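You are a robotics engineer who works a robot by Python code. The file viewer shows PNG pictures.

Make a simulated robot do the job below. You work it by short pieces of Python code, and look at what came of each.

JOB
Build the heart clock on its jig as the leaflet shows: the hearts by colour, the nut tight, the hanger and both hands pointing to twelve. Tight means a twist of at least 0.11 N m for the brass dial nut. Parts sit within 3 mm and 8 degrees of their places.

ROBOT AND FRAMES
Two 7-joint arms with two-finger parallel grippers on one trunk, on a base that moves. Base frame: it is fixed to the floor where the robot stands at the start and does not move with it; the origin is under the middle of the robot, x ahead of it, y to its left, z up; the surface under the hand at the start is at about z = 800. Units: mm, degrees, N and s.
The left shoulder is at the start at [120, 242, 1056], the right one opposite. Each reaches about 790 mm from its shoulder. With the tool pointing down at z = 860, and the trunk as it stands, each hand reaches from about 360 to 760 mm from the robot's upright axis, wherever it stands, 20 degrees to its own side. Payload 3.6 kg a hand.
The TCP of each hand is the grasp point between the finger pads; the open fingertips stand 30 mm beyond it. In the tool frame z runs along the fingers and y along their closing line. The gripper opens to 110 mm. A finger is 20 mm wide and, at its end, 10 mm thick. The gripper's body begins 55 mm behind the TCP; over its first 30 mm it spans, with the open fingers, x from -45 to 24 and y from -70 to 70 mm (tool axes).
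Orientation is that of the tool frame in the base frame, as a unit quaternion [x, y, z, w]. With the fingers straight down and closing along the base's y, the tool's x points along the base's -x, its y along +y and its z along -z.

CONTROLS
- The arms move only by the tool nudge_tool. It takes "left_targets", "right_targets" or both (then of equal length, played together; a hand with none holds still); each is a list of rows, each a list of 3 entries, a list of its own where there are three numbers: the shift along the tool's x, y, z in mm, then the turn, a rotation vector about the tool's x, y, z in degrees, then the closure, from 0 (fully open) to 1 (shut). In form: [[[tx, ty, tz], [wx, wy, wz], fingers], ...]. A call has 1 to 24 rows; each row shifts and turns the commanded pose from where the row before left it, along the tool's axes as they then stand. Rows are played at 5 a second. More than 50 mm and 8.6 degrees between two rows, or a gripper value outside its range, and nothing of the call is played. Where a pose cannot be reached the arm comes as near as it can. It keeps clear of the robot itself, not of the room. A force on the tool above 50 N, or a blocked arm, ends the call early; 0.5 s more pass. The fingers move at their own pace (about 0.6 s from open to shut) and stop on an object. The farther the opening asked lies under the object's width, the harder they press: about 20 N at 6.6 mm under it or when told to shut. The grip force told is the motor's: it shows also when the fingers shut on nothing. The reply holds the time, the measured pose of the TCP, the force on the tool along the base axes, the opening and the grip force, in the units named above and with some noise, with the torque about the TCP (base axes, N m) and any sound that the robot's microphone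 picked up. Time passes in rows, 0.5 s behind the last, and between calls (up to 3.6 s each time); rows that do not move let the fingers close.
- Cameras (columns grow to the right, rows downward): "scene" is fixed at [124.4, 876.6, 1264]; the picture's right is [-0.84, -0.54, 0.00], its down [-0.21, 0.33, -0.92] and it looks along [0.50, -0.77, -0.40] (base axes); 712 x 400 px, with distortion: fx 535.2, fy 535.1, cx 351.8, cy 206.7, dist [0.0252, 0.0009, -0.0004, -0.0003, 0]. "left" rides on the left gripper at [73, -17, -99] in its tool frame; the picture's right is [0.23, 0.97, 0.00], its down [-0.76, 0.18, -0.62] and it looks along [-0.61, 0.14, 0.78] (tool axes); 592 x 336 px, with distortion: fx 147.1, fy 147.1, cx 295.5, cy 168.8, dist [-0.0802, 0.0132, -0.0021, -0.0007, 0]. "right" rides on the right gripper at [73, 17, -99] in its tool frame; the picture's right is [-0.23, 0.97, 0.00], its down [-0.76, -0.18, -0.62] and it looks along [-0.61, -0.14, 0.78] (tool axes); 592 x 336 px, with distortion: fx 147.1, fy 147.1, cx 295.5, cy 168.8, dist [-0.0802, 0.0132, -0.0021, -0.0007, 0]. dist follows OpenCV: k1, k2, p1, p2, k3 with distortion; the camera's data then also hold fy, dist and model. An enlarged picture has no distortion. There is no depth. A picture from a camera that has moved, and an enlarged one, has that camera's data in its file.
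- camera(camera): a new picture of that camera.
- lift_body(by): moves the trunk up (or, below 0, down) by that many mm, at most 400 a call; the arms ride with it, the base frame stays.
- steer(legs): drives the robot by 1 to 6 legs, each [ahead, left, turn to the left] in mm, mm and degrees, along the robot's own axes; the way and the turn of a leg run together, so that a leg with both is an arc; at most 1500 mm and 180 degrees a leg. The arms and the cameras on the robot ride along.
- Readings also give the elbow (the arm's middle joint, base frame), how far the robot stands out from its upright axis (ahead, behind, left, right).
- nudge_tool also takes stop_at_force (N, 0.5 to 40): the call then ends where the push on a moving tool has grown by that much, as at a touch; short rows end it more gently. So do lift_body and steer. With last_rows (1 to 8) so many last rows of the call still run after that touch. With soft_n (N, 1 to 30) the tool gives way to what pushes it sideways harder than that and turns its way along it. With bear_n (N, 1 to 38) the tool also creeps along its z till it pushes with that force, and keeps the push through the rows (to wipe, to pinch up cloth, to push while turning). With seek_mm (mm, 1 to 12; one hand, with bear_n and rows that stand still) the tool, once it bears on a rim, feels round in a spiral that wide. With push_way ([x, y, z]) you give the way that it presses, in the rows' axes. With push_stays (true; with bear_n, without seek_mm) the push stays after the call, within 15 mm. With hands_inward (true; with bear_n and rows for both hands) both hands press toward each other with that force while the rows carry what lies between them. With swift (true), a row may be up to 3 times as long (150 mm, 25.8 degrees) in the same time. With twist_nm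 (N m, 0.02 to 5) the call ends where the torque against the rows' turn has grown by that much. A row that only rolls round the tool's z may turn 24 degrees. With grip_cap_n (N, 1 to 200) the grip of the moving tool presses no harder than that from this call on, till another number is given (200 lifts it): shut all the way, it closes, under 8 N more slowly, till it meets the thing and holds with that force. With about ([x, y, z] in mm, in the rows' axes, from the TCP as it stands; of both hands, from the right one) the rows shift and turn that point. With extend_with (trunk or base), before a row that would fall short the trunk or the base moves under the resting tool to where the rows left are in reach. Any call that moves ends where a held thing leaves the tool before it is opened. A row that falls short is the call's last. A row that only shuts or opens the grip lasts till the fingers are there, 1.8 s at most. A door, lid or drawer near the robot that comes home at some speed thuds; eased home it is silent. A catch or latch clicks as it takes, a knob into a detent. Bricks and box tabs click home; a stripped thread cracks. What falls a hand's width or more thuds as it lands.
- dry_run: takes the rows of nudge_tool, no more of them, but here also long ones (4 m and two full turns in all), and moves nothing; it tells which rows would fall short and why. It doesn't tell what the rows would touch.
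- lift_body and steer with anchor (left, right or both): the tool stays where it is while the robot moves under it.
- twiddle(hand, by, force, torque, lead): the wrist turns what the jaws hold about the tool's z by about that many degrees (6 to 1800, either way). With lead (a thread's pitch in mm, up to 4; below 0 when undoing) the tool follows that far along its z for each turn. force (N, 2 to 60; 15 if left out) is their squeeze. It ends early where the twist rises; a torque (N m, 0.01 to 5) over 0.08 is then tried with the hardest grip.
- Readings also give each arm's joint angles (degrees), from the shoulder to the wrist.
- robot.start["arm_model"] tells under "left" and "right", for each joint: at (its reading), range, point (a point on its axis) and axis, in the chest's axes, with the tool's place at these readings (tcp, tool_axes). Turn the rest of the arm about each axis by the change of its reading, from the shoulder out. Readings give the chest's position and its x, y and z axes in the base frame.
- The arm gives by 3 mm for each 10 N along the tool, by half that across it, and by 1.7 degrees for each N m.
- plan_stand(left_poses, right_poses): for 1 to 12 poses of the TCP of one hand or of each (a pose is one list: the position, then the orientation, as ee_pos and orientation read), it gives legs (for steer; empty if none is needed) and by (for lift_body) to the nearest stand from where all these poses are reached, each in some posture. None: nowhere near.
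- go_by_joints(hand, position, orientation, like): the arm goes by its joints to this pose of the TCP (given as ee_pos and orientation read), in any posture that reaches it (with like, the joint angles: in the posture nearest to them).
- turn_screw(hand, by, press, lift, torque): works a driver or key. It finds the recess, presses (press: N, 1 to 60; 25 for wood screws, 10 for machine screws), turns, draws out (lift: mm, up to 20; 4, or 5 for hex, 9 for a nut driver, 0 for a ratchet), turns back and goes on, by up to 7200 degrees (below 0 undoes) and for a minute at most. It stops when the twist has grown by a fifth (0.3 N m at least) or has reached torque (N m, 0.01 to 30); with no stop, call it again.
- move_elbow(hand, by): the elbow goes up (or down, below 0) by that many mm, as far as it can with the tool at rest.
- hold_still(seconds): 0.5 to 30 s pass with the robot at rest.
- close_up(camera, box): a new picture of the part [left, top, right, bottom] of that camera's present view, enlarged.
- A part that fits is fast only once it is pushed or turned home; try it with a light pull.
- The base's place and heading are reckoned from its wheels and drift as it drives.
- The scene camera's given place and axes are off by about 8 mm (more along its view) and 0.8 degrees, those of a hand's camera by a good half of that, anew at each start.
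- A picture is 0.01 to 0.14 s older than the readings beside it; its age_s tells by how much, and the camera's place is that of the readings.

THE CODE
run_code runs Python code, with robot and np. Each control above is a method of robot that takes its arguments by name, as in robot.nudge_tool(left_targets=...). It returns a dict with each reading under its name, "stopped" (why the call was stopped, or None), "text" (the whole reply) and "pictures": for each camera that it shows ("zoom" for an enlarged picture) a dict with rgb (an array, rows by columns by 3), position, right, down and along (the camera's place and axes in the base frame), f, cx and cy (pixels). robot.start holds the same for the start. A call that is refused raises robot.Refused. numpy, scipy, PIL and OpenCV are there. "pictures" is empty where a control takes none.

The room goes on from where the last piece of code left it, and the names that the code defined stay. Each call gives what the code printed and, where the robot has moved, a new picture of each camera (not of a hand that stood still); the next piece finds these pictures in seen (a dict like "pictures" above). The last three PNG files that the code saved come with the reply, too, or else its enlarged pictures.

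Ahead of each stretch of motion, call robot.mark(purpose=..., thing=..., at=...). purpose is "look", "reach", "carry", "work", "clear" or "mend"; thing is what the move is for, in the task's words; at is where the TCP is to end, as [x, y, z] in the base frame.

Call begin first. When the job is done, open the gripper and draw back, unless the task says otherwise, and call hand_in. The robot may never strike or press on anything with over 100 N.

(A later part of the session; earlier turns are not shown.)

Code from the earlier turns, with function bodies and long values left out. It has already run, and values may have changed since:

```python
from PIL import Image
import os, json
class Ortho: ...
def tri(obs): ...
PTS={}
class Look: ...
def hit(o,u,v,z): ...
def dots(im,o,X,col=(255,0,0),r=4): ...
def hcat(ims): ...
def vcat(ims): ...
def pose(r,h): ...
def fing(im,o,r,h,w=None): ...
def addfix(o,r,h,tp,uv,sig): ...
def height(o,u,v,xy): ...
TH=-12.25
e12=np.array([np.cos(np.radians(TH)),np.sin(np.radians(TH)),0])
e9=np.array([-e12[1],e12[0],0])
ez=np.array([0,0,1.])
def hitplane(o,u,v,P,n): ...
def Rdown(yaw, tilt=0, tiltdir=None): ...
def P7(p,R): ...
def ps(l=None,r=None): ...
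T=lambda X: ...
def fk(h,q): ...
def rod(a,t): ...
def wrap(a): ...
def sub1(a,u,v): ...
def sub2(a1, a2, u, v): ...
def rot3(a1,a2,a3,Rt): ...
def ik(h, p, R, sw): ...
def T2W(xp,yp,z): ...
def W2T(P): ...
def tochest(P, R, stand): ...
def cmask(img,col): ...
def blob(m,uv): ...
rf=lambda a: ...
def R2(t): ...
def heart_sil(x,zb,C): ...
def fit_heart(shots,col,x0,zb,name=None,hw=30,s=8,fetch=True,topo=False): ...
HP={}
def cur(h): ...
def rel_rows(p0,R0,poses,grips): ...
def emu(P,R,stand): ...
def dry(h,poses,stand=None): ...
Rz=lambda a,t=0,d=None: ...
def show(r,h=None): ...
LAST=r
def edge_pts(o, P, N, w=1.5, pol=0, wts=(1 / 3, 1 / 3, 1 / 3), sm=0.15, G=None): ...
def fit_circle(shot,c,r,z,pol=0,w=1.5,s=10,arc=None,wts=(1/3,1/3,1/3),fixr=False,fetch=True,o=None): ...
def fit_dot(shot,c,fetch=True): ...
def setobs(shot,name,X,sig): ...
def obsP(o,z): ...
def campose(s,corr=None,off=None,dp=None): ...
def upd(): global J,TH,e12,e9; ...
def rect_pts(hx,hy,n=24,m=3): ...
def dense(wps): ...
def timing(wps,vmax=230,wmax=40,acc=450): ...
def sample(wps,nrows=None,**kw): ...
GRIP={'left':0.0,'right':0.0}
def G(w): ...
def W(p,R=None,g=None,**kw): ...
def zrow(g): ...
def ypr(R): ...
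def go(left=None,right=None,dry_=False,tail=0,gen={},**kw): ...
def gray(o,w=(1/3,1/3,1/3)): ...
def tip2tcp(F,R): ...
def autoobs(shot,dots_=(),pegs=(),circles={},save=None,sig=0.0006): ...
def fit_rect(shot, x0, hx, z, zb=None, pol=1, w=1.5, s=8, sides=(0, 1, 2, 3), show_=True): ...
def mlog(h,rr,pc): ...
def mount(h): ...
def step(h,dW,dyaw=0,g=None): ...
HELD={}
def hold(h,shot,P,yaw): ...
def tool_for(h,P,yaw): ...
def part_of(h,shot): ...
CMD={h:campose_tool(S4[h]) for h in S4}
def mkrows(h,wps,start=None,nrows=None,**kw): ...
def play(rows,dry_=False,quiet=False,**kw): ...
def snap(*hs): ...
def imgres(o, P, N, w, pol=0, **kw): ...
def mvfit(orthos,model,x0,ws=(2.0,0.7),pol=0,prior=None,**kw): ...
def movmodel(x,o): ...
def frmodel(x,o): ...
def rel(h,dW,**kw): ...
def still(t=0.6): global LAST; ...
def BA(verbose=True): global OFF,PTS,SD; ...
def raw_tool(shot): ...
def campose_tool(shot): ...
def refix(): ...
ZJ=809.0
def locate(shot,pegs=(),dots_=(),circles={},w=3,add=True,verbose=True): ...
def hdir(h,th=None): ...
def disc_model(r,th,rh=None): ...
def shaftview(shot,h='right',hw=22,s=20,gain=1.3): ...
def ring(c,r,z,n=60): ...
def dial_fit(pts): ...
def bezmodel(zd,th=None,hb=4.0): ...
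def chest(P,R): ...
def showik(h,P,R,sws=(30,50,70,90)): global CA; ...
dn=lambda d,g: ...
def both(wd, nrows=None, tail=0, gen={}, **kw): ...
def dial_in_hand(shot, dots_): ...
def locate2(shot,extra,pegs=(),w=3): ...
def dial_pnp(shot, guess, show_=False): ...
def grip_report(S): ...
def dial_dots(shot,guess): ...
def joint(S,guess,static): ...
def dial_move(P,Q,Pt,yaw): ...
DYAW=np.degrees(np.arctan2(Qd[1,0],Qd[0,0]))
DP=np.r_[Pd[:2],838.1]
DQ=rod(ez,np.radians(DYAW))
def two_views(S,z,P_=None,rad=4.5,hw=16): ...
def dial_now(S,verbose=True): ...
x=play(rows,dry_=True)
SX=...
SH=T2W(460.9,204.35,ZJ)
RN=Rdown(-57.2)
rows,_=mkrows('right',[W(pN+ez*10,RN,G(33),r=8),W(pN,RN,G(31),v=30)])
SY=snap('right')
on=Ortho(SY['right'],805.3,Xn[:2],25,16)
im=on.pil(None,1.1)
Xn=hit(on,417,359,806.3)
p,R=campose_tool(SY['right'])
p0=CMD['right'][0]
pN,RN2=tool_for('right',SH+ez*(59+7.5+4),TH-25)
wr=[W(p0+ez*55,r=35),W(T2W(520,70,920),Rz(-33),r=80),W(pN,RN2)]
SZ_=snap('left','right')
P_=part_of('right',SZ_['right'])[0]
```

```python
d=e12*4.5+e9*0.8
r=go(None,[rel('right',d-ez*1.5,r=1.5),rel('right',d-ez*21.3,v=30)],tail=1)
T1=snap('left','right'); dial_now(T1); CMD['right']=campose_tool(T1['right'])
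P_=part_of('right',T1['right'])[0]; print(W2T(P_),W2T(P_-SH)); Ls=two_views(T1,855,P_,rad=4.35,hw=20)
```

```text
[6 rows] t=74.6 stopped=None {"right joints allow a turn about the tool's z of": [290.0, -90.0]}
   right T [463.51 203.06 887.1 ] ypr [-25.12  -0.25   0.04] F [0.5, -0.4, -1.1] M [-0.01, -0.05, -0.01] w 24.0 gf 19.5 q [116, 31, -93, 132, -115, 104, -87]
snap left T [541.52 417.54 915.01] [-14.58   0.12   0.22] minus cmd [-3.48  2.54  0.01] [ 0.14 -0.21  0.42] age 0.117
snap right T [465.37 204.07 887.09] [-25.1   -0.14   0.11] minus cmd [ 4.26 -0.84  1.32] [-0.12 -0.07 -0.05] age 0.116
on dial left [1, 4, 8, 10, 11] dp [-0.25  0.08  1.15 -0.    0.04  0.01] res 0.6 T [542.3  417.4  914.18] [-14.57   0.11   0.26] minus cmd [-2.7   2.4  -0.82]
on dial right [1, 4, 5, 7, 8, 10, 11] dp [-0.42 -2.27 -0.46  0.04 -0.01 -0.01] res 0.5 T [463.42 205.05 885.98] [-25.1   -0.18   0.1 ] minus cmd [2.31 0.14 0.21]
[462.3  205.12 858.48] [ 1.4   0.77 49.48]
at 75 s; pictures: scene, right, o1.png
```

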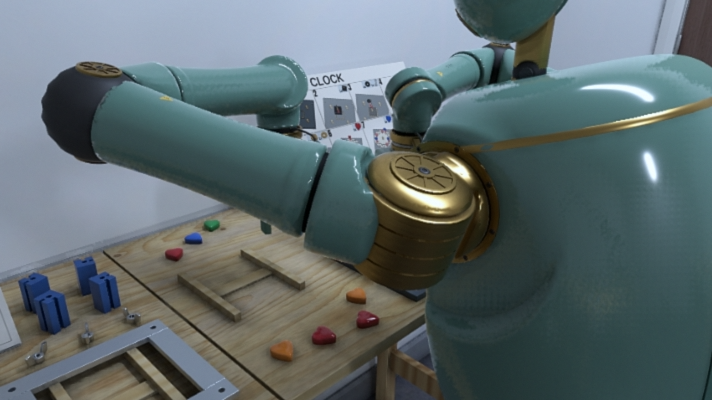

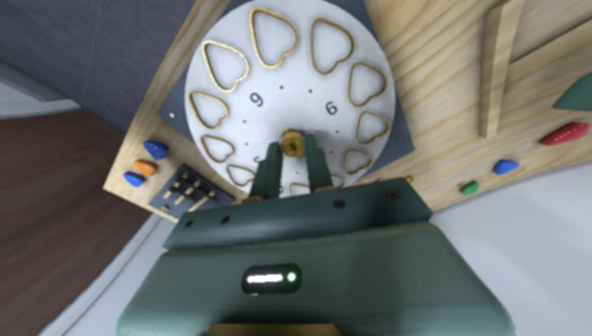

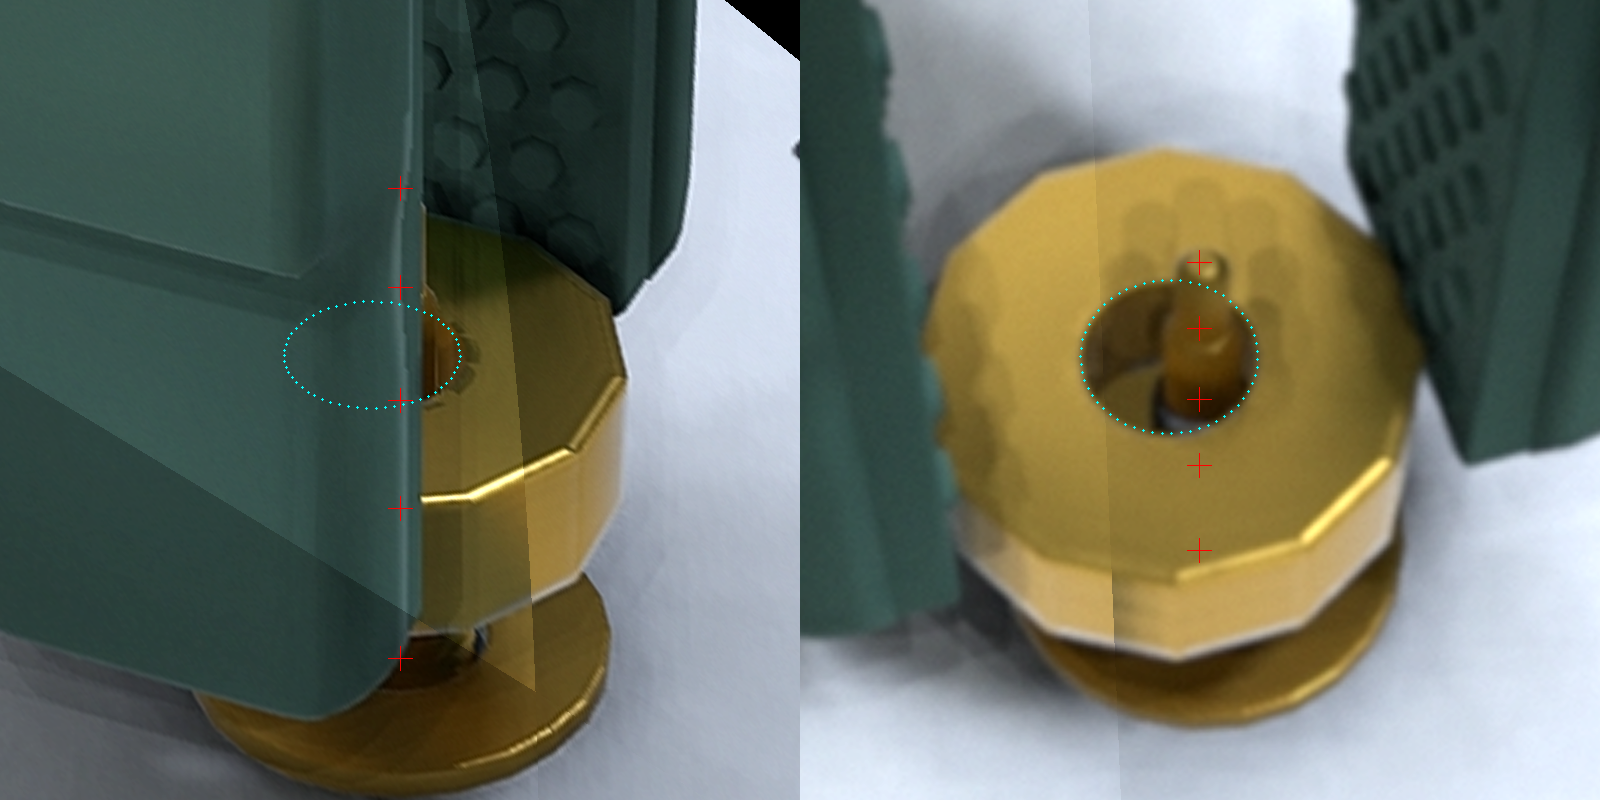

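```python
d=-e12*1.4-e9*0.8
r=play({'right':[step('right',d*0.7),step('right',d*0.3)]+[zrow(1)]*4},bear_n=4)
T2=snap('left','right'); dial_now(T2); CMD['right']=campose_tool(T2['right'])
P_=part_of('right',T2['right'])[0]; print(W2T(P_),W2T(P_-SH)); Ls=two_views(T2,851,P_,rad=4.35,hw=20)
```

```text
[6 rows] t=76.1 stopped=None {"right joints allow a turn about the tool's z of": [290.0, -90.0]}
   right T [463.03 203.87 880.  ] ypr [-25.12  -0.25   0.04] F [0.0, -0.4, -1.1] M [0.03, -0.03, 0.02] w 24.0 gf 20.2 q [115, 31, -94, 132, -116, 103, -86]
snap left T [541.62 417.67 915.02] [-14.58   0.12   0.22] minus cmd [-3.38  2.67  0.02] [ 0.14 -0.21  0.42] age 0.115
snap right T [462.45 203.27 879.29] [-25.16  -0.22   0.11] minus cmd [-0.58 -0.6  -0.71] [ 0.04 -0.07 -0.04] age 0.114
on dial left [1, 4, 8, 10, 11] dp [-0.42  0.04  1.15 -0.    0.03  0.02] res 0.7 T [542.36 417.3  914.16] [-14.58   0.12   0.26] minus cmd [-2.64  2.3  -0.84]
on dial right [1, 4, 5, 7, 8, 10, 11] dp [-0.03 -0.59 -0.17 -0.    0.04 -0.04] res 0.6 T [462.03 203.66 879.07] [-25.11  -0.22   0.11] minus cmd [-0.99 -0.22 -0.93]
[460.9  203.74 851.57] [-0.   -0.61 42.57]
at 76 s; pictures: scene, right, o1.png
```

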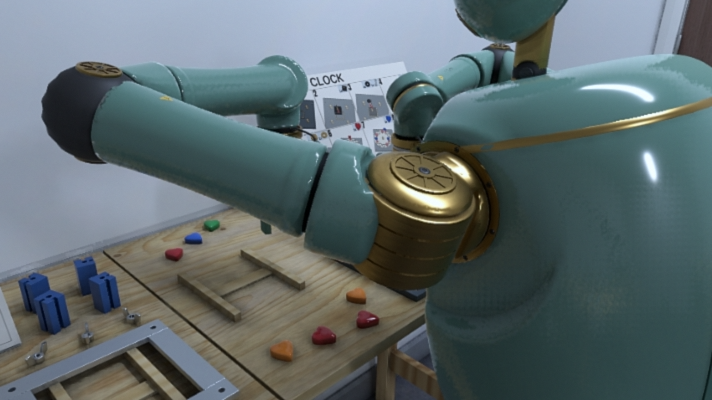

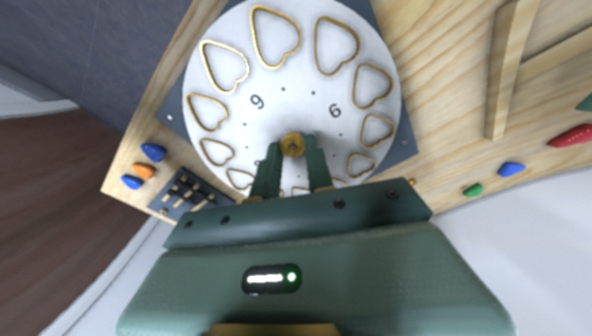

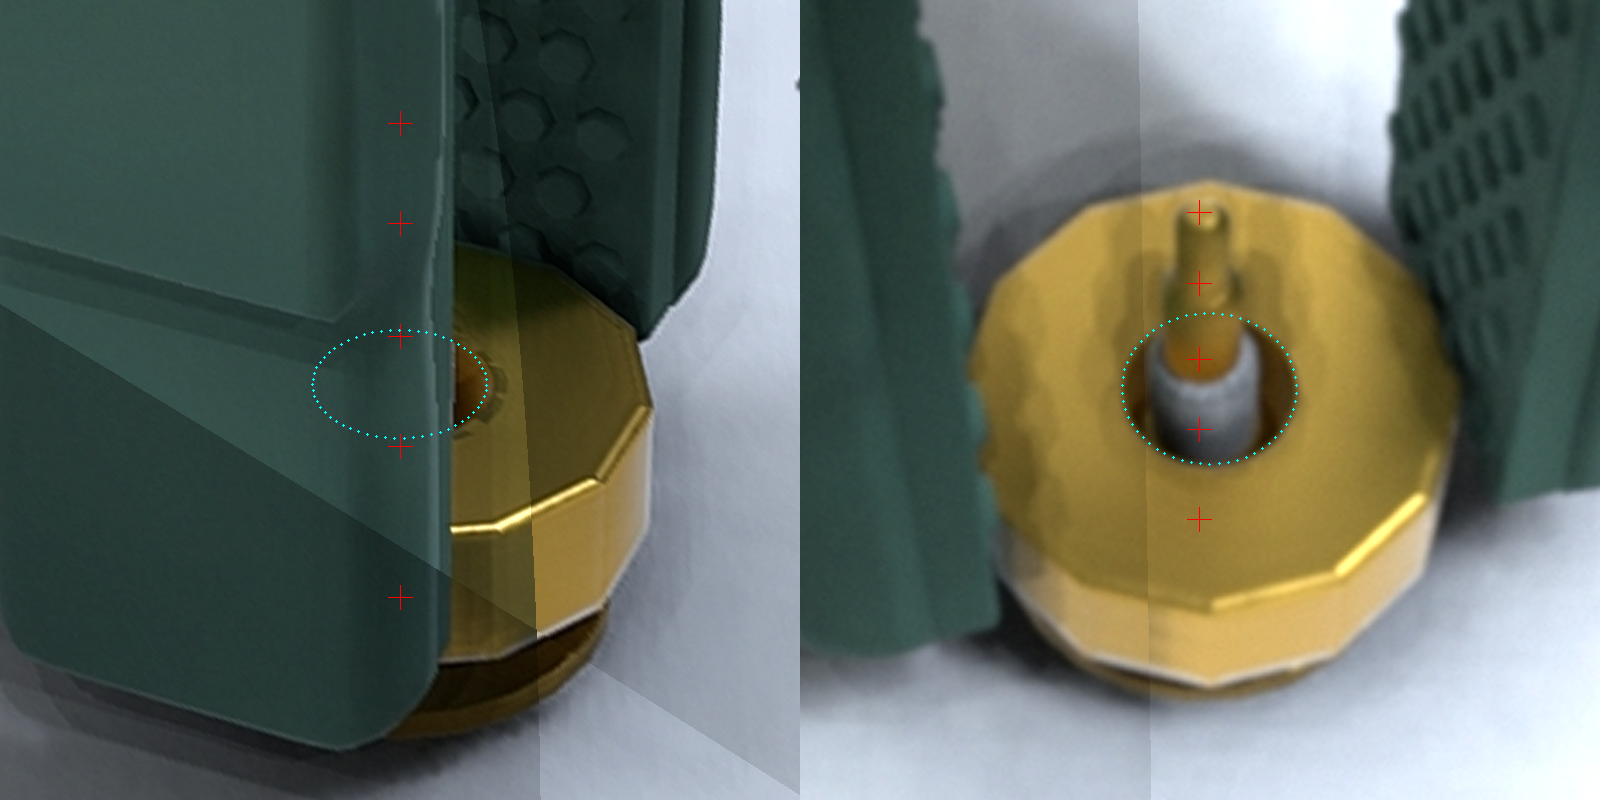

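```python
print(LAST['text']); print(HELD['right'][0]); Image.new('RGB',(8,8)).save('o1.png')
```

```text
time_s: 76.1
left_ee_pos: [619.2, 291.8, 915.1]
left_orientation: [0.232, 0.973, 0.002, 0.002]
left_force: [0.3, -1.0, 0.0]
left_mean force: [-0.06, -0.15, -0.12]
left_ft_torque: [-0.02, 0.0, -0.02]
left_grip_width: 43.0
left_grip_force: 0.0
left_joint angles: [124.5, 35.5, -99.4, 117.5, 134.7, -102.0, 96.8]
left_elbow: [598.1, 581.5, 1126.9]
right_ee_pos: [495.7, 101.2, 880.0]
right_orientation: [0.32, 0.947, 0.001, -0.002]
right_force: [0.0, -0.4, -1.1]
right_mean force: [0.31, 0.25, -0.23]
right_ft_torque: [0.03, -0.03, 0.02]
right_grip_width: 24.0
right_grip_force: 20.2
right_joint angles: [115.2, 31.4, -93.7, 132.4, -116.5, 103.3, -86.0]
right_elbow: [458.7, -189.2, 1089.5]
right joints allow a turn about the tool's z of: [290.0, -90.0]
trunk travel left (down, up): [-172.0, 591.0]
robot x, y, heading: [146.4, 263.6, -11.6]
stands out: [516.0, 319.0, 464.0, 439.0]
chest position: [245.6, 244.7, 1056.1]
chest axes: [[0.9371, -0.1941, -0.29], [0.2028, 0.9792, 0.0], [0.284, -0.0588, 0.957]]
[ 0.96 -0.46 27.5 ]
at 76 s; pictures: o1.png
```

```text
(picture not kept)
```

```python
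r=play({'right':[step('right',e9*0.3)]+[zrow(1)]*4},bear_n=4); print(r['right_mean force'])
T3=snap('left','right'); dial_now(T3); CMD['right']=campose_tool(T3['right'])
P_=part_of('right',T3['right'])[0]; print(W2T(P_),W2T(P_-SH)); Ls=two_views(T3,849,P_,rad=4.35,hw=20)
```

```text
[5 rows] t=77.3 stopped=None {"right joints allow a turn about the tool's z of": [290.0, -90.0]}
   right T [462.37 203.12 879.5 ] ypr [-25.12  -0.22  -0.07] F [-2.2, -1.3, 5.8] M [-0.01, 0.06, 0.01] w 24.0 gf 20.0 q [115, 31, -94, 132, -117, 103, -86]
[-1.2, -0.69, 4.68]
snap left T [541.28 417.55 915.14] [-14.58   0.14   0.22] minus cmd [-3.72  2.55  0.14] [ 0.14 -0.22  0.42] age 0.113
snap right T [462.15 204.27 878.35] [-25.1   -0.25  -0.12] minus cmd [-0.23  1.15 -1.15] [-0.02  0.05  0.01] age 0.119
on dial left [1, 4, 8, 10, 11] dp [-0.49  0.32  1.4  -0.02  0.04  0.01] res 0.7 T [542.44 417.14 914.29] [-14.56   0.15   0.26] minus cmd [-2.56  2.14 -0.71]
on dial right [1, 4, 5, 7, 8, 10, 11] dp [-0.13 -0.04  0.78 -0.02  0.04  0.06] res 0.7 T [462.51 203.94 877.73] [-25.12  -0.21  -0.05] minus cmd [ 0.13  0.82 -1.77]
[461.34 203.95 850.24] [ 0.44 -0.4  41.24]
at 78 s; pictures: scene, o1.png
```

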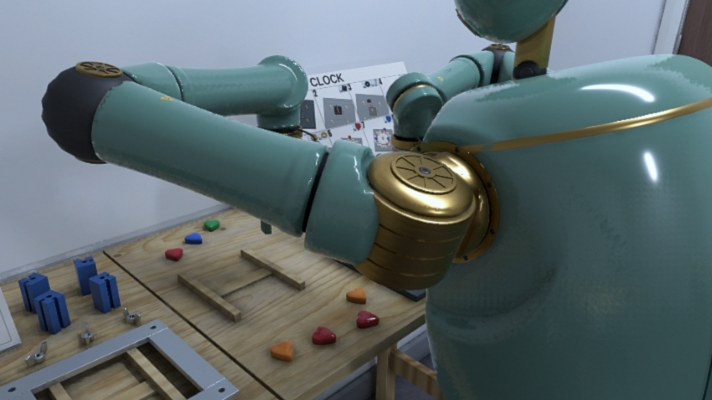

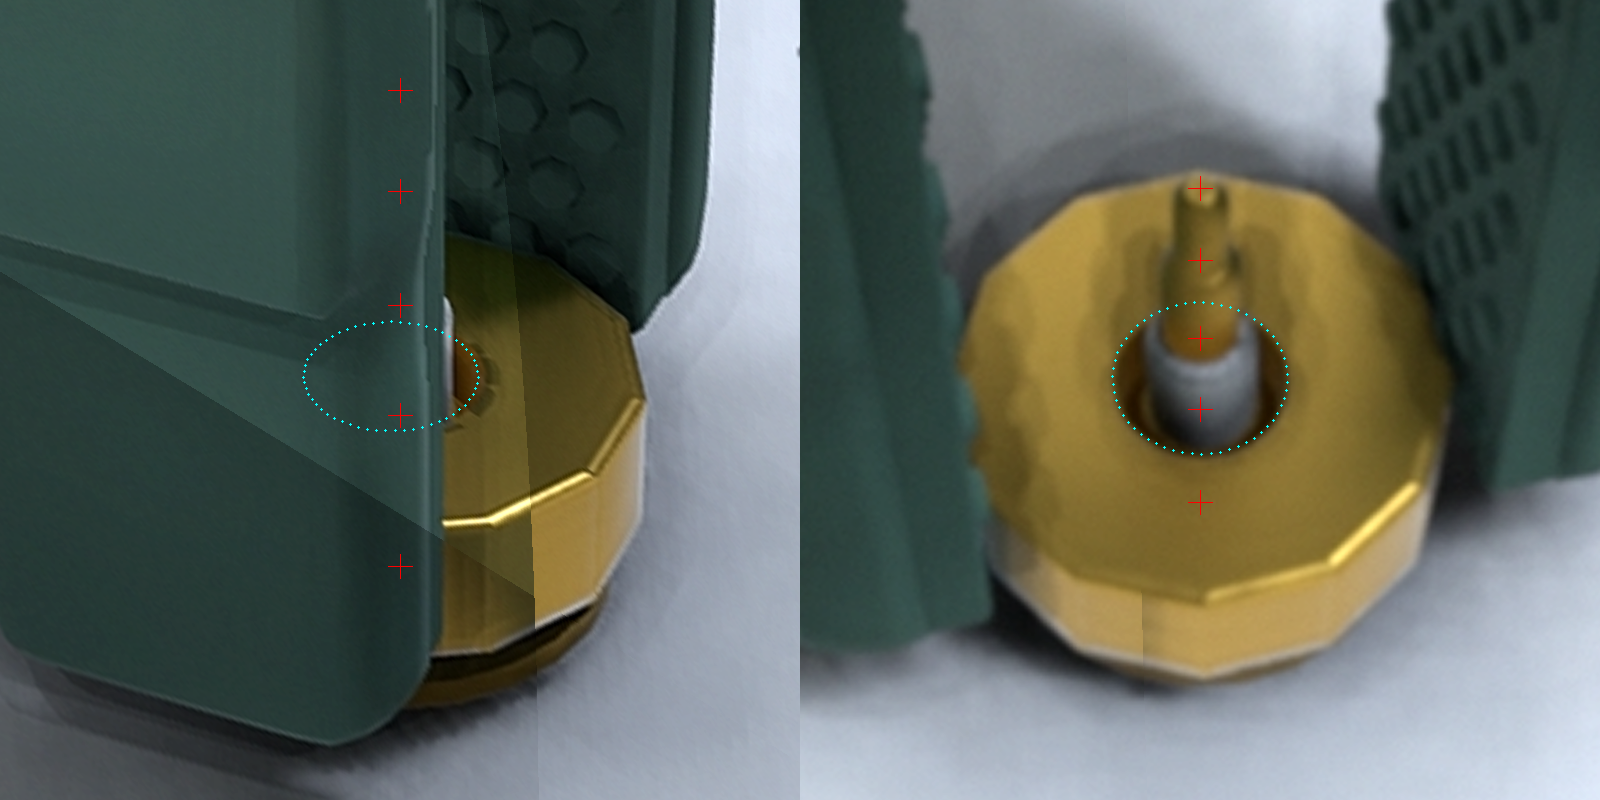

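```python
robot.mark(purpose='work',thing='brass dial nut',at=(CMD['right'][0]-ez*2.6).tolist())
rows=[[[0,0,0],[0,0,float(a)],1.0] for a in [12]+[22]*9+[12]]
r=play({'right':rows},bear_n=3,about=[0.9,0,30],twist_nm=0.1)
T4=snap('left','right'); dial_now(T4); CMD['right']=campose_tool(T4['right'])
P_=part_of('right',T4['right'])[0]; print(W2T(P_),W2T(P_-SH)); Ls=two_views(T4,849,P_,rad=4.35,hw=20)
```

```text
[11 rows] t=80.3 stopped=None {"right joints allow a turn about the tool's z of": [70.0, -310.0]}
   right T [460.93 205.06 878.3 ] ypr [112.45   0.25   0.06] F [-3.1, 3.9, 1.5] M [0.08, 0.06, 0.02] w 24.0 gf 20.4 q [89, 27, -68, 133, -149, 142, 114]
snap left T [541.36 417.83 915.07] [-14.58   0.15   0.21] minus cmd [-3.64  2.83  0.07] [ 0.12 -0.23  0.42] age 0.116
snap right T [460.61 204.4  877.97] [112.52   0.36   0.09] minus cmd [-0.32 -0.65 -0.33] [0.1  0.05 0.07] age 0.115
on dial left [1, 8, 10, 11] dp [-0.57  0.18  1.14 -0.03 -0.    0.04] res 1.1 T [542.26 417.23 914.33] [-14.62   0.17   0.24] minus cmd [-2.74  2.23 -0.67]
on dial right [1, 2, 4, 5, 11] dp [-0.03 -0.24  0.76  0.02  0.08 -0.22] res 0.7 T [460.43 204.63 877.2 ] [112.75   0.32   0.02] minus cmd [-0.5  -0.43 -1.1 ]
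[461.16 204.06 849.7 ] [ 0.26 -0.29 40.7 ]
at 80 s; pictures: scene, right, o1.png
```

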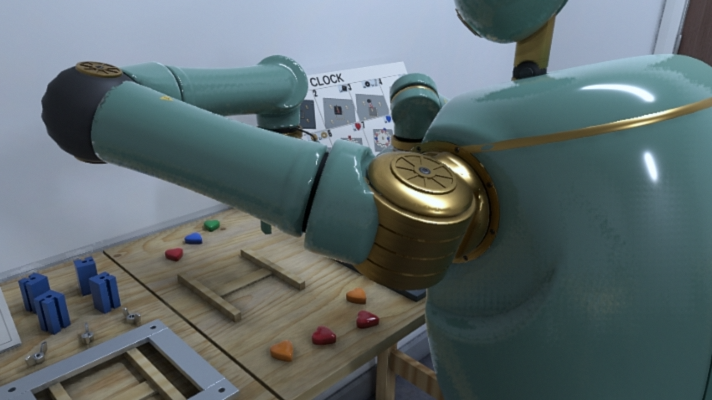

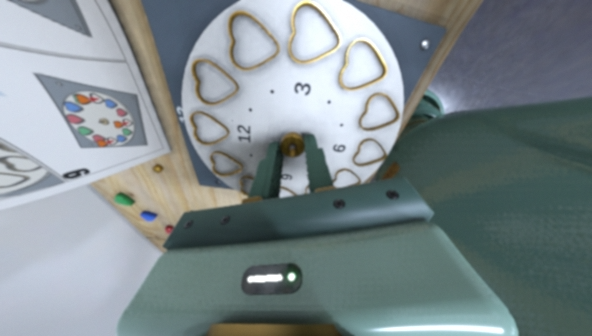

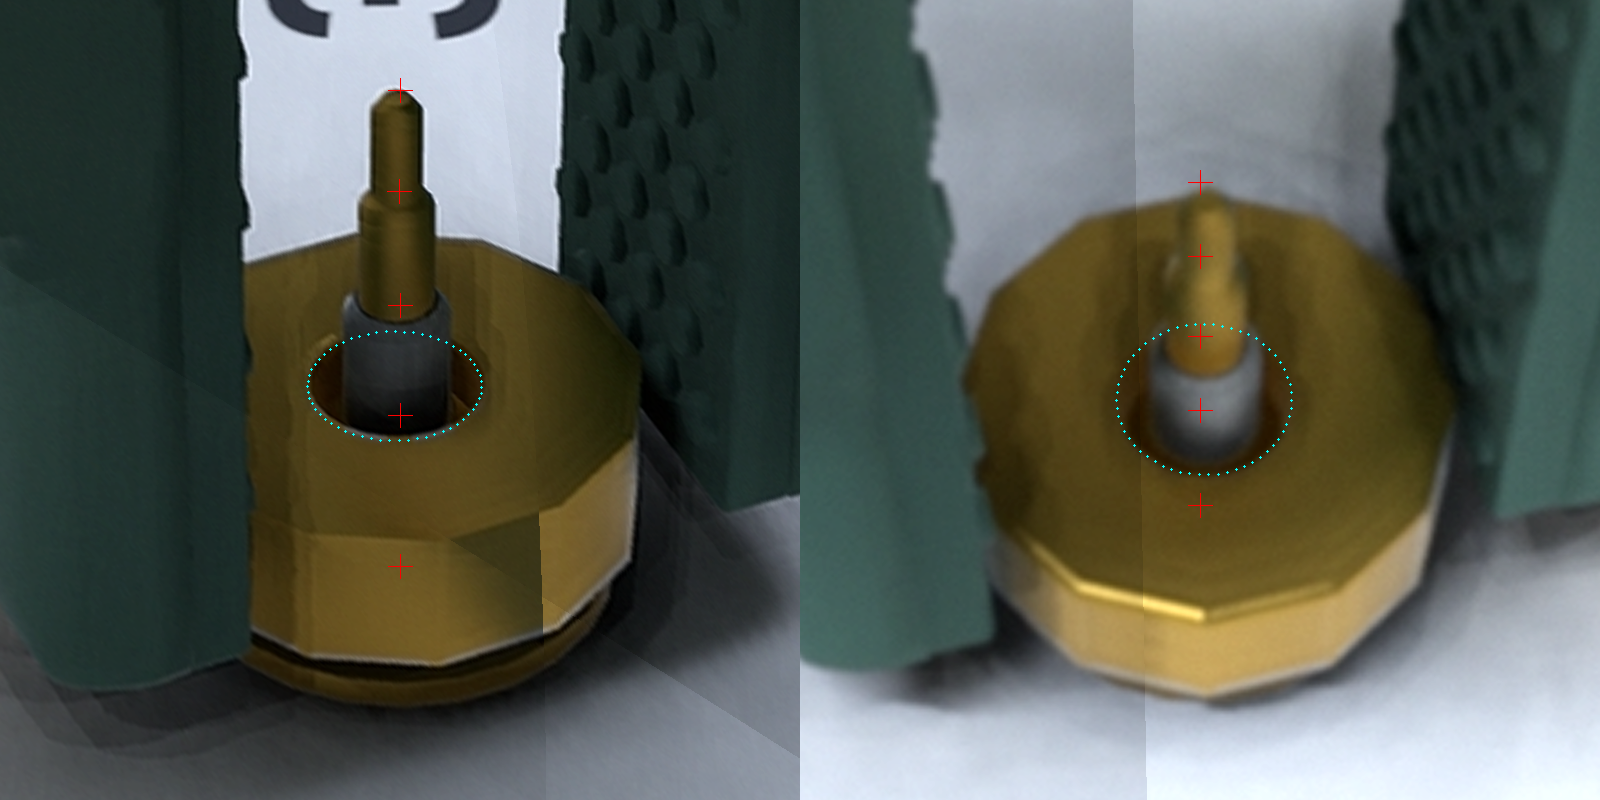

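```python
r=robot.twiddle(hand='right',by=1080,force=15,torque=0.16,lead=1.0); LAST=r; print(r['text'])
CMD['right']=cur('right'); GRIP['right']=G(r['right_grip_width'])
T5=snap('left','right'); dial_now(T5); CMD['right']=campose_tool(T5['right'])
Ls=two_views(T5,847,np.r_[SH[:2],847.6],rad=4.35,hw=22)
```

```text
time_s: 141.8
left_ee_pos: [619.1, 291.8, 915.0]
left_orientation: [0.232, 0.973, 0.002, 0.002]
left_force: [1.4, 0.2, 0.5]
left_mean force: [-0.15, -0.03, 0.15]
left_ft_torque: [-0.01, 0.04, -0.04]
left_grip_width: 43.0
left_grip_force: 0.0
left_joint angles: [124.5, 35.5, -99.4, 117.5, 134.7, -101.9, 96.7]
left_elbow: [599.4, 579.2, 1126.7]
right_ee_pos: [492.3, 102.5, 877.2]
right_orientation: [0.763, -0.646, -0.002, -0.012]
right_force: [-0.3, 0.0, -0.5]
right_mean force: [0.15, -0.21, -0.24]
right_ft_torque: [-0.02, -0.01, -0.01]
right_grip_width: 38.0
right_grip_force: 0.1
right_joint angles: [98.8, 30.9, -78.4, 133.5, -133.0, 122.9, 128.0]
right_elbow: [460.5, -183.7, 1015.5]
trunk travel left (down, up): [-168.0, 595.0]
robot x, y, heading: [146.4, 263.6, -11.6]
stands out: [516.0, 319.0, 464.0, 442.0]
chest position: [245.6, 244.6, 1056.1]
chest axes: [[0.9371, -0.1941, -0.29], [0.2028, 0.9792, 0.0], [0.284, -0.0588, 0.957]]
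fingers rolled: 1080.0
strokes: 7
snap left T [541.63 417.5  914.95] [-14.59   0.12   0.23] minus cmd [-3.37  2.5  -0.05] [ 0.15 -0.21  0.41] age 0.132
snap right T [459.5  204.67 875.34] [111.86   1.11  -0.82] minus cmd [ 0.06  0.24 -1.86] [0.03 0.09 0.13] age 0.13
on dial left [1, 8, 10, 11] dp [-0.56  0.1   0.48  0.08  0.25 -0.18] res 2.0 T [541.86 417.46 914.55] [-14.3    0.02   0.29] minus cmd [-3.14  2.46 -0.45]
on dial right [1, 2, 4, 5, 8, 11] dp [-0.89 -1.46 -1.56  0.05  0.26 -0.6 ] res 1.5 T [460.18 202.54 875.54] [112.49   1.01  -0.98] minus cmd [ 0.75 -1.88 -1.66]
at 142 s; pictures: scene, right, o1.png
```

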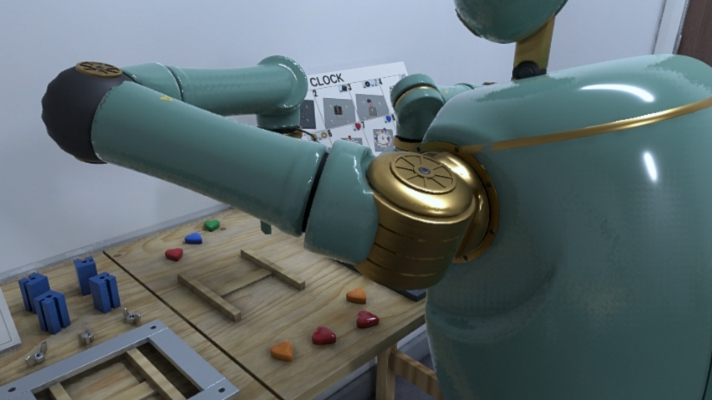

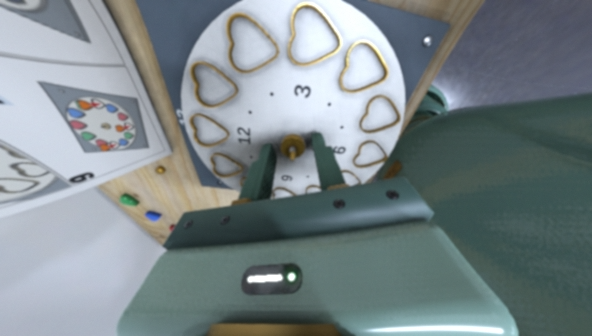

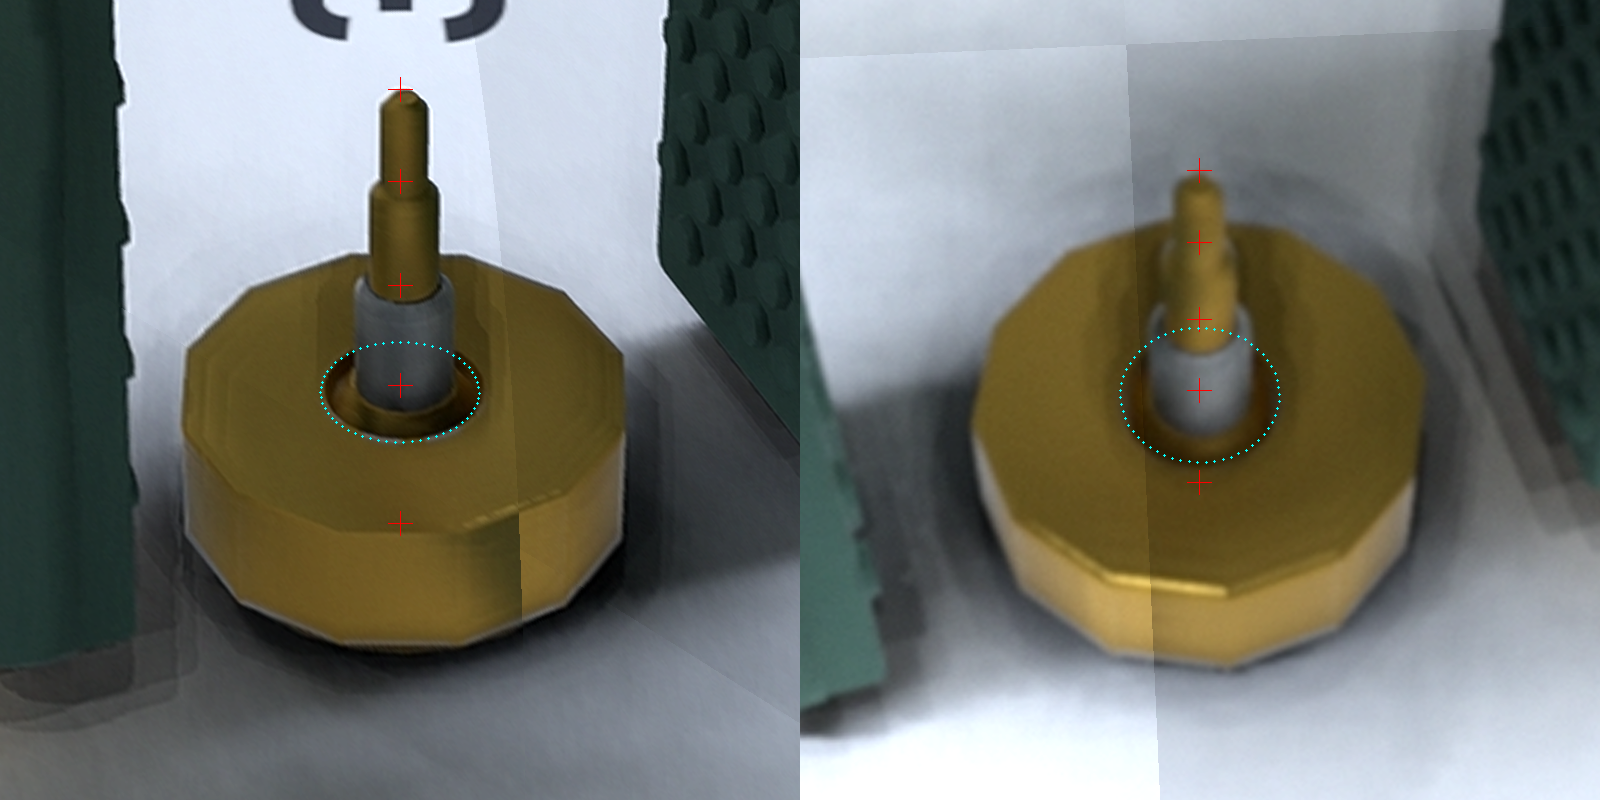

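```python
def dial_check(S,static={}):
    global DP,DQ,DYAW
    Pd,Qd=joint(S,(DP,DQ),static); return Pd,Qd
for s in T5.values(): s.dp=np.zeros(6)
Pd,Qd=dial_check(T5)
L=Look(T5['left'],SH+ez*33,16,1200,asp=0.7); L.pil(1.8,0.7).save('o1.png')
```

```text
{'left': 4, 'right': 6} maxres 0.9 dial [459.71 204.91 838.44] +- [0.64 0.67 0.68] off [-1.19  0.56 29.44] yaw -1.09 slope x,y (T) [0.13 0.03] [array([ 0.45, -0.13,  0.61, -0.01,  0.04,  0.04]), array([ 0.32,  0.05, -0.71,  0.01,  0.02, -0.01])]
at 142 s; pictures: o1.png
```

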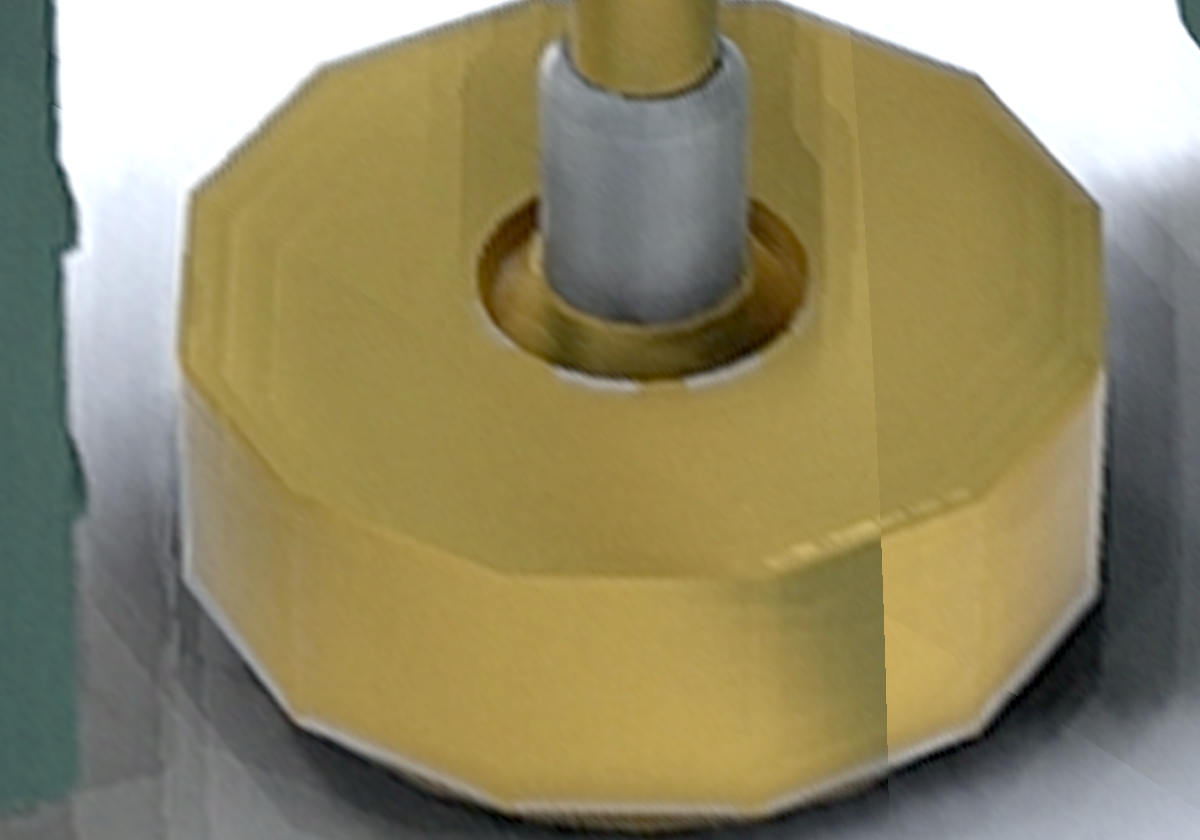

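```python
import inspect
robot.mark(purpose='work',thing='brass dial nut',at=[float(v) for v in cur('right')[0]])
r=robot.twiddle(hand='right',by=360,force=15,torque=0.16,lead=0.75)
LAST=r
print(r['text'])
CMD['right']=cur('right')
```

```text
time_s: 163.2
left_ee_pos: [619.1, 291.9, 915.1]
left_orientation: [0.232, 0.973, 0.002, 0.002]
left_force: [0.1, -0.4, 0.3]
left_mean force: [0.22, -0.22, 0.11]
left_ft_torque: [-0.01, 0.03, 0.0]
left_grip_width: 43.0
left_grip_force: 0.1
left_joint angles: [124.5, 35.5, -99.4, 117.5, 134.7, -102.0, 96.8]
left_elbow: [599.4, 579.2, 1126.7]
right_ee_pos: [493.3, 101.7, 877.4]
right_orientation: [0.961, -0.278, 0.001, -0.007]
right_force: [-0.5, 0.2, 0.3]
right_mean force: [0.12, -0.13, -0.19]
right_ft_torque: [-0.05, -0.02, 0.0]
right_grip_width: 37.5
right_grip_force: 0.1
right_joint angles: [106.1, 31.5, -85.2, 133.1, -125.3, 113.6, 84.7]
right_elbow: [463.6, -191.0, 1047.0]
trunk travel left (down, up): [-168.0, 595.0]
robot x, y, heading: [146.4, 263.6, -11.6]
stands out: [516.0, 319.0, 464.0, 441.0]
chest position: [245.6, 244.7, 1056.1]
chest axes: [[0.9371, -0.1941, -0.29], [0.2028, 0.9792, 0.0], [0.284, -0.0588, 0.957]]
fingers rolled: 168.0
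strokes: 3
stopped: the twist at the wrist rose to the torque asked for
at 163 s; pictures: scene, right
```

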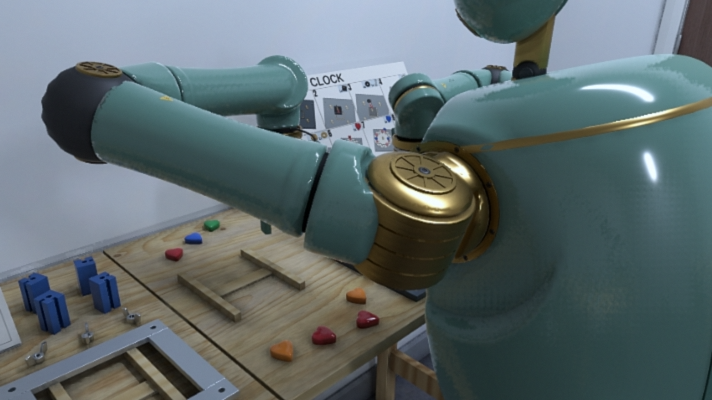

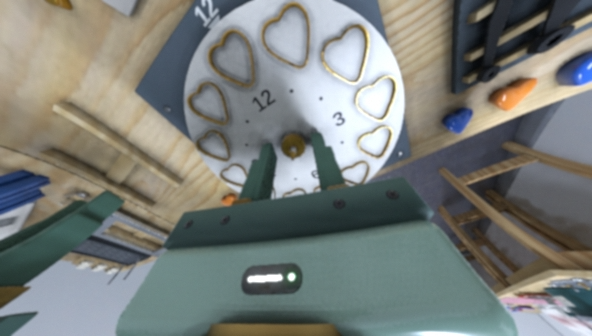

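```python
U1=snap('left','right')
static={}
Pd,Qd=joint(U1,(DP,DQ),static)
print('old DP',W2T(DP),np.degrees(np.arctan2(DQ[1,0],DQ[0,0]))-TH)
Ls=two_views(U1,845)
o=Ortho(U1['right'],838.1,Pd[:2],135,3.5); o.pil(None,1.1).save('o2.png')
print(ypr(cur('right')[1]))
print({k:W2T(v).round(1) for k,v in PTS.items()})
```

```text
snap left T [541.74 417.6  915.08] [-14.58   0.12   0.23] minus cmd [-3.26  2.6   0.08] [ 0.15 -0.21  0.42] age 0.129
snap right T [461.36 203.88 877.04] [160.05   0.09  -0.85] minus cmd [ 0.79  0.03 -0.36] [ 0.03 -0.04  0.09] age 0.128
{'left': 5, 'right': 6} maxres 0.5 dial [460.2  204.53 838.89] +- [0.62 0.64 0.64] off [-0.7   0.18 29.89] yaw -1.56 slope x,y (T) [0.12 0.02] [array([ 0.07,  0.04,  0.41, -0.01,  0.03,  0.01]), array([ 0.21,  0.35, -0.1 , -0.  ,  0.02,  0.  ])]
old DP [460.82 203.28 838.1 ] -0.34375277268816795
[159.96   0.11  -0.8 ]
{'arrow': array([573.5, 203.8, 809. ]), 'bw': array([ 427.1, -111.9,  815.2]), 'd1': array([612.1, 459. , 819.6]), 'd10': array([593.2, 528.2, 819.6]), 'd11': array([611.9, 509.7, 819.6]), 'd2': array([593.6, 440.3, 819.6]), 'd4': array([542.9, 440. , 819.6]), 'd5': array([524.2, 458.5, 819.6]), 'd7': array([523.9, 509.2, 819.6]), 'd8': array([542.4, 527.9, 819.6]), 'dhole': array([567.9, 484. , 819.6]), 'fFL': array([493.9, 238. , 815.3]), 'fFR': array([494. , 171. , 815.3]), 'fNL': array([427.2, 237.9, 815.4]), 'fNR': array([427.3, 171. , 815.3]), 'g1': array([527.5, 647.4, 819.1]), 'g2': array([363.4, 647.3, 819. ]), 'hb': array([416.3, -60.1, 815.5]), 'hh': array([413.9, -27.5, 819.4]), 'hs': array([462.4, -60.4, 815.5]), 'jFL': array([599.7, 323.7, 809. ]), 'jFR': array([600.3,  85. , 809. ]), 'jNL': array([341.2, 323.3, 809. ]), 'jNR': array([341.6,  84.2, 809. ]), 'mh': array([411.9,   6.5, 819.4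]), 'mt': array([485.3,   6.2, 814.8]), 'nut': array([551.6, -82.9, 805.3]), 'pFL': array([522.6, 266.5, 830.1]), 'pFR': array([522.6, 142.5, 830.1]), 'pNL': array([398.5, 266.5, 830.1]), 'pNR': array([398.6, 142.6, 830.1]), 'rpeg': array([ 477.5, -113.2,  817.5]), 'sFL': array([566.6, 310.5, 810.2]), 'sFR': array([566.5,  98.5, 810.2]), 'sNL': array([354.5, 310.6, 810.2]), 'sNR': array([354.4,  98.4, 810.2]), 'tFL': array([507.9,  23.5, 805.1]), 'tFR': array([ 507.1, -145.4,  805.1]), 'tip': array([735.8, 331.6, 855. ])}
at 163 s; pictures: o1.png, o2.png
```

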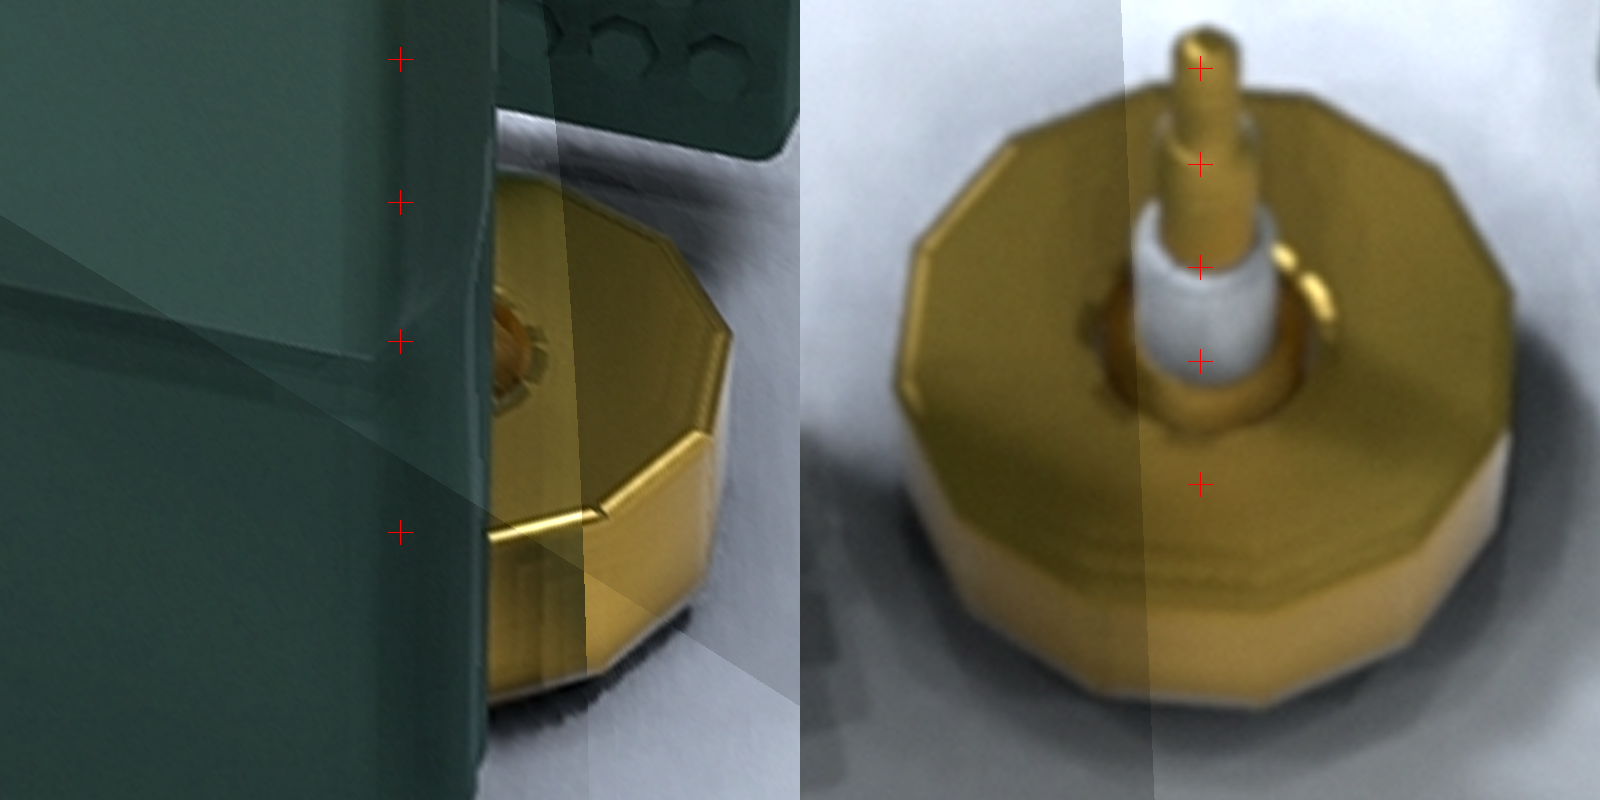

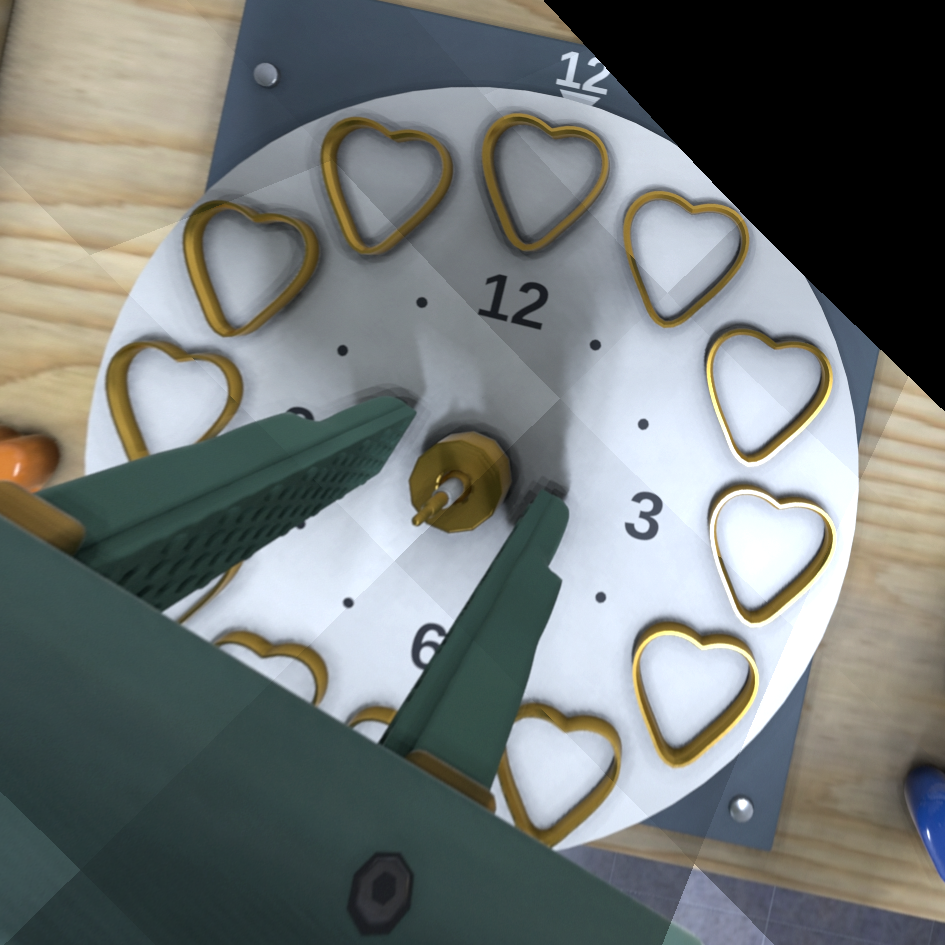

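```python
DP=np.array([*T2W([460.4,204.5,0])[:2],838.3]); DYAW=TH-1.5; DQ=rod(ez,np.radians(DYAW))
print(W2T(DP))
print(os.getcwd(),sorted(os.listdir('.'))[:80])
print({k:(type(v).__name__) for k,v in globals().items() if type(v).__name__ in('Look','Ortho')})
print(HP)
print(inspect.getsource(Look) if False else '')
for n in ['LL','LF','LSa','LSb','LG','LG2','LM','LT','LD','L1','L2']:
    L=globals()[n]
    try: print(n,L.shot.cam,L.img.shape,[ (k,np.round(v,1)) for k,v in L.__dict__.items() if k in('P','c','hw')])
    except Exception as e: print(n,e)
```

```text
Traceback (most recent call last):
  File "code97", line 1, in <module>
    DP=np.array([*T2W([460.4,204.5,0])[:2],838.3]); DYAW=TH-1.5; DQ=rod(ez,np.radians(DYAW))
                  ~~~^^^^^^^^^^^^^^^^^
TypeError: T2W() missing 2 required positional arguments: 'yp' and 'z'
at 163 s; pictures: none, as the robot has not moved
```

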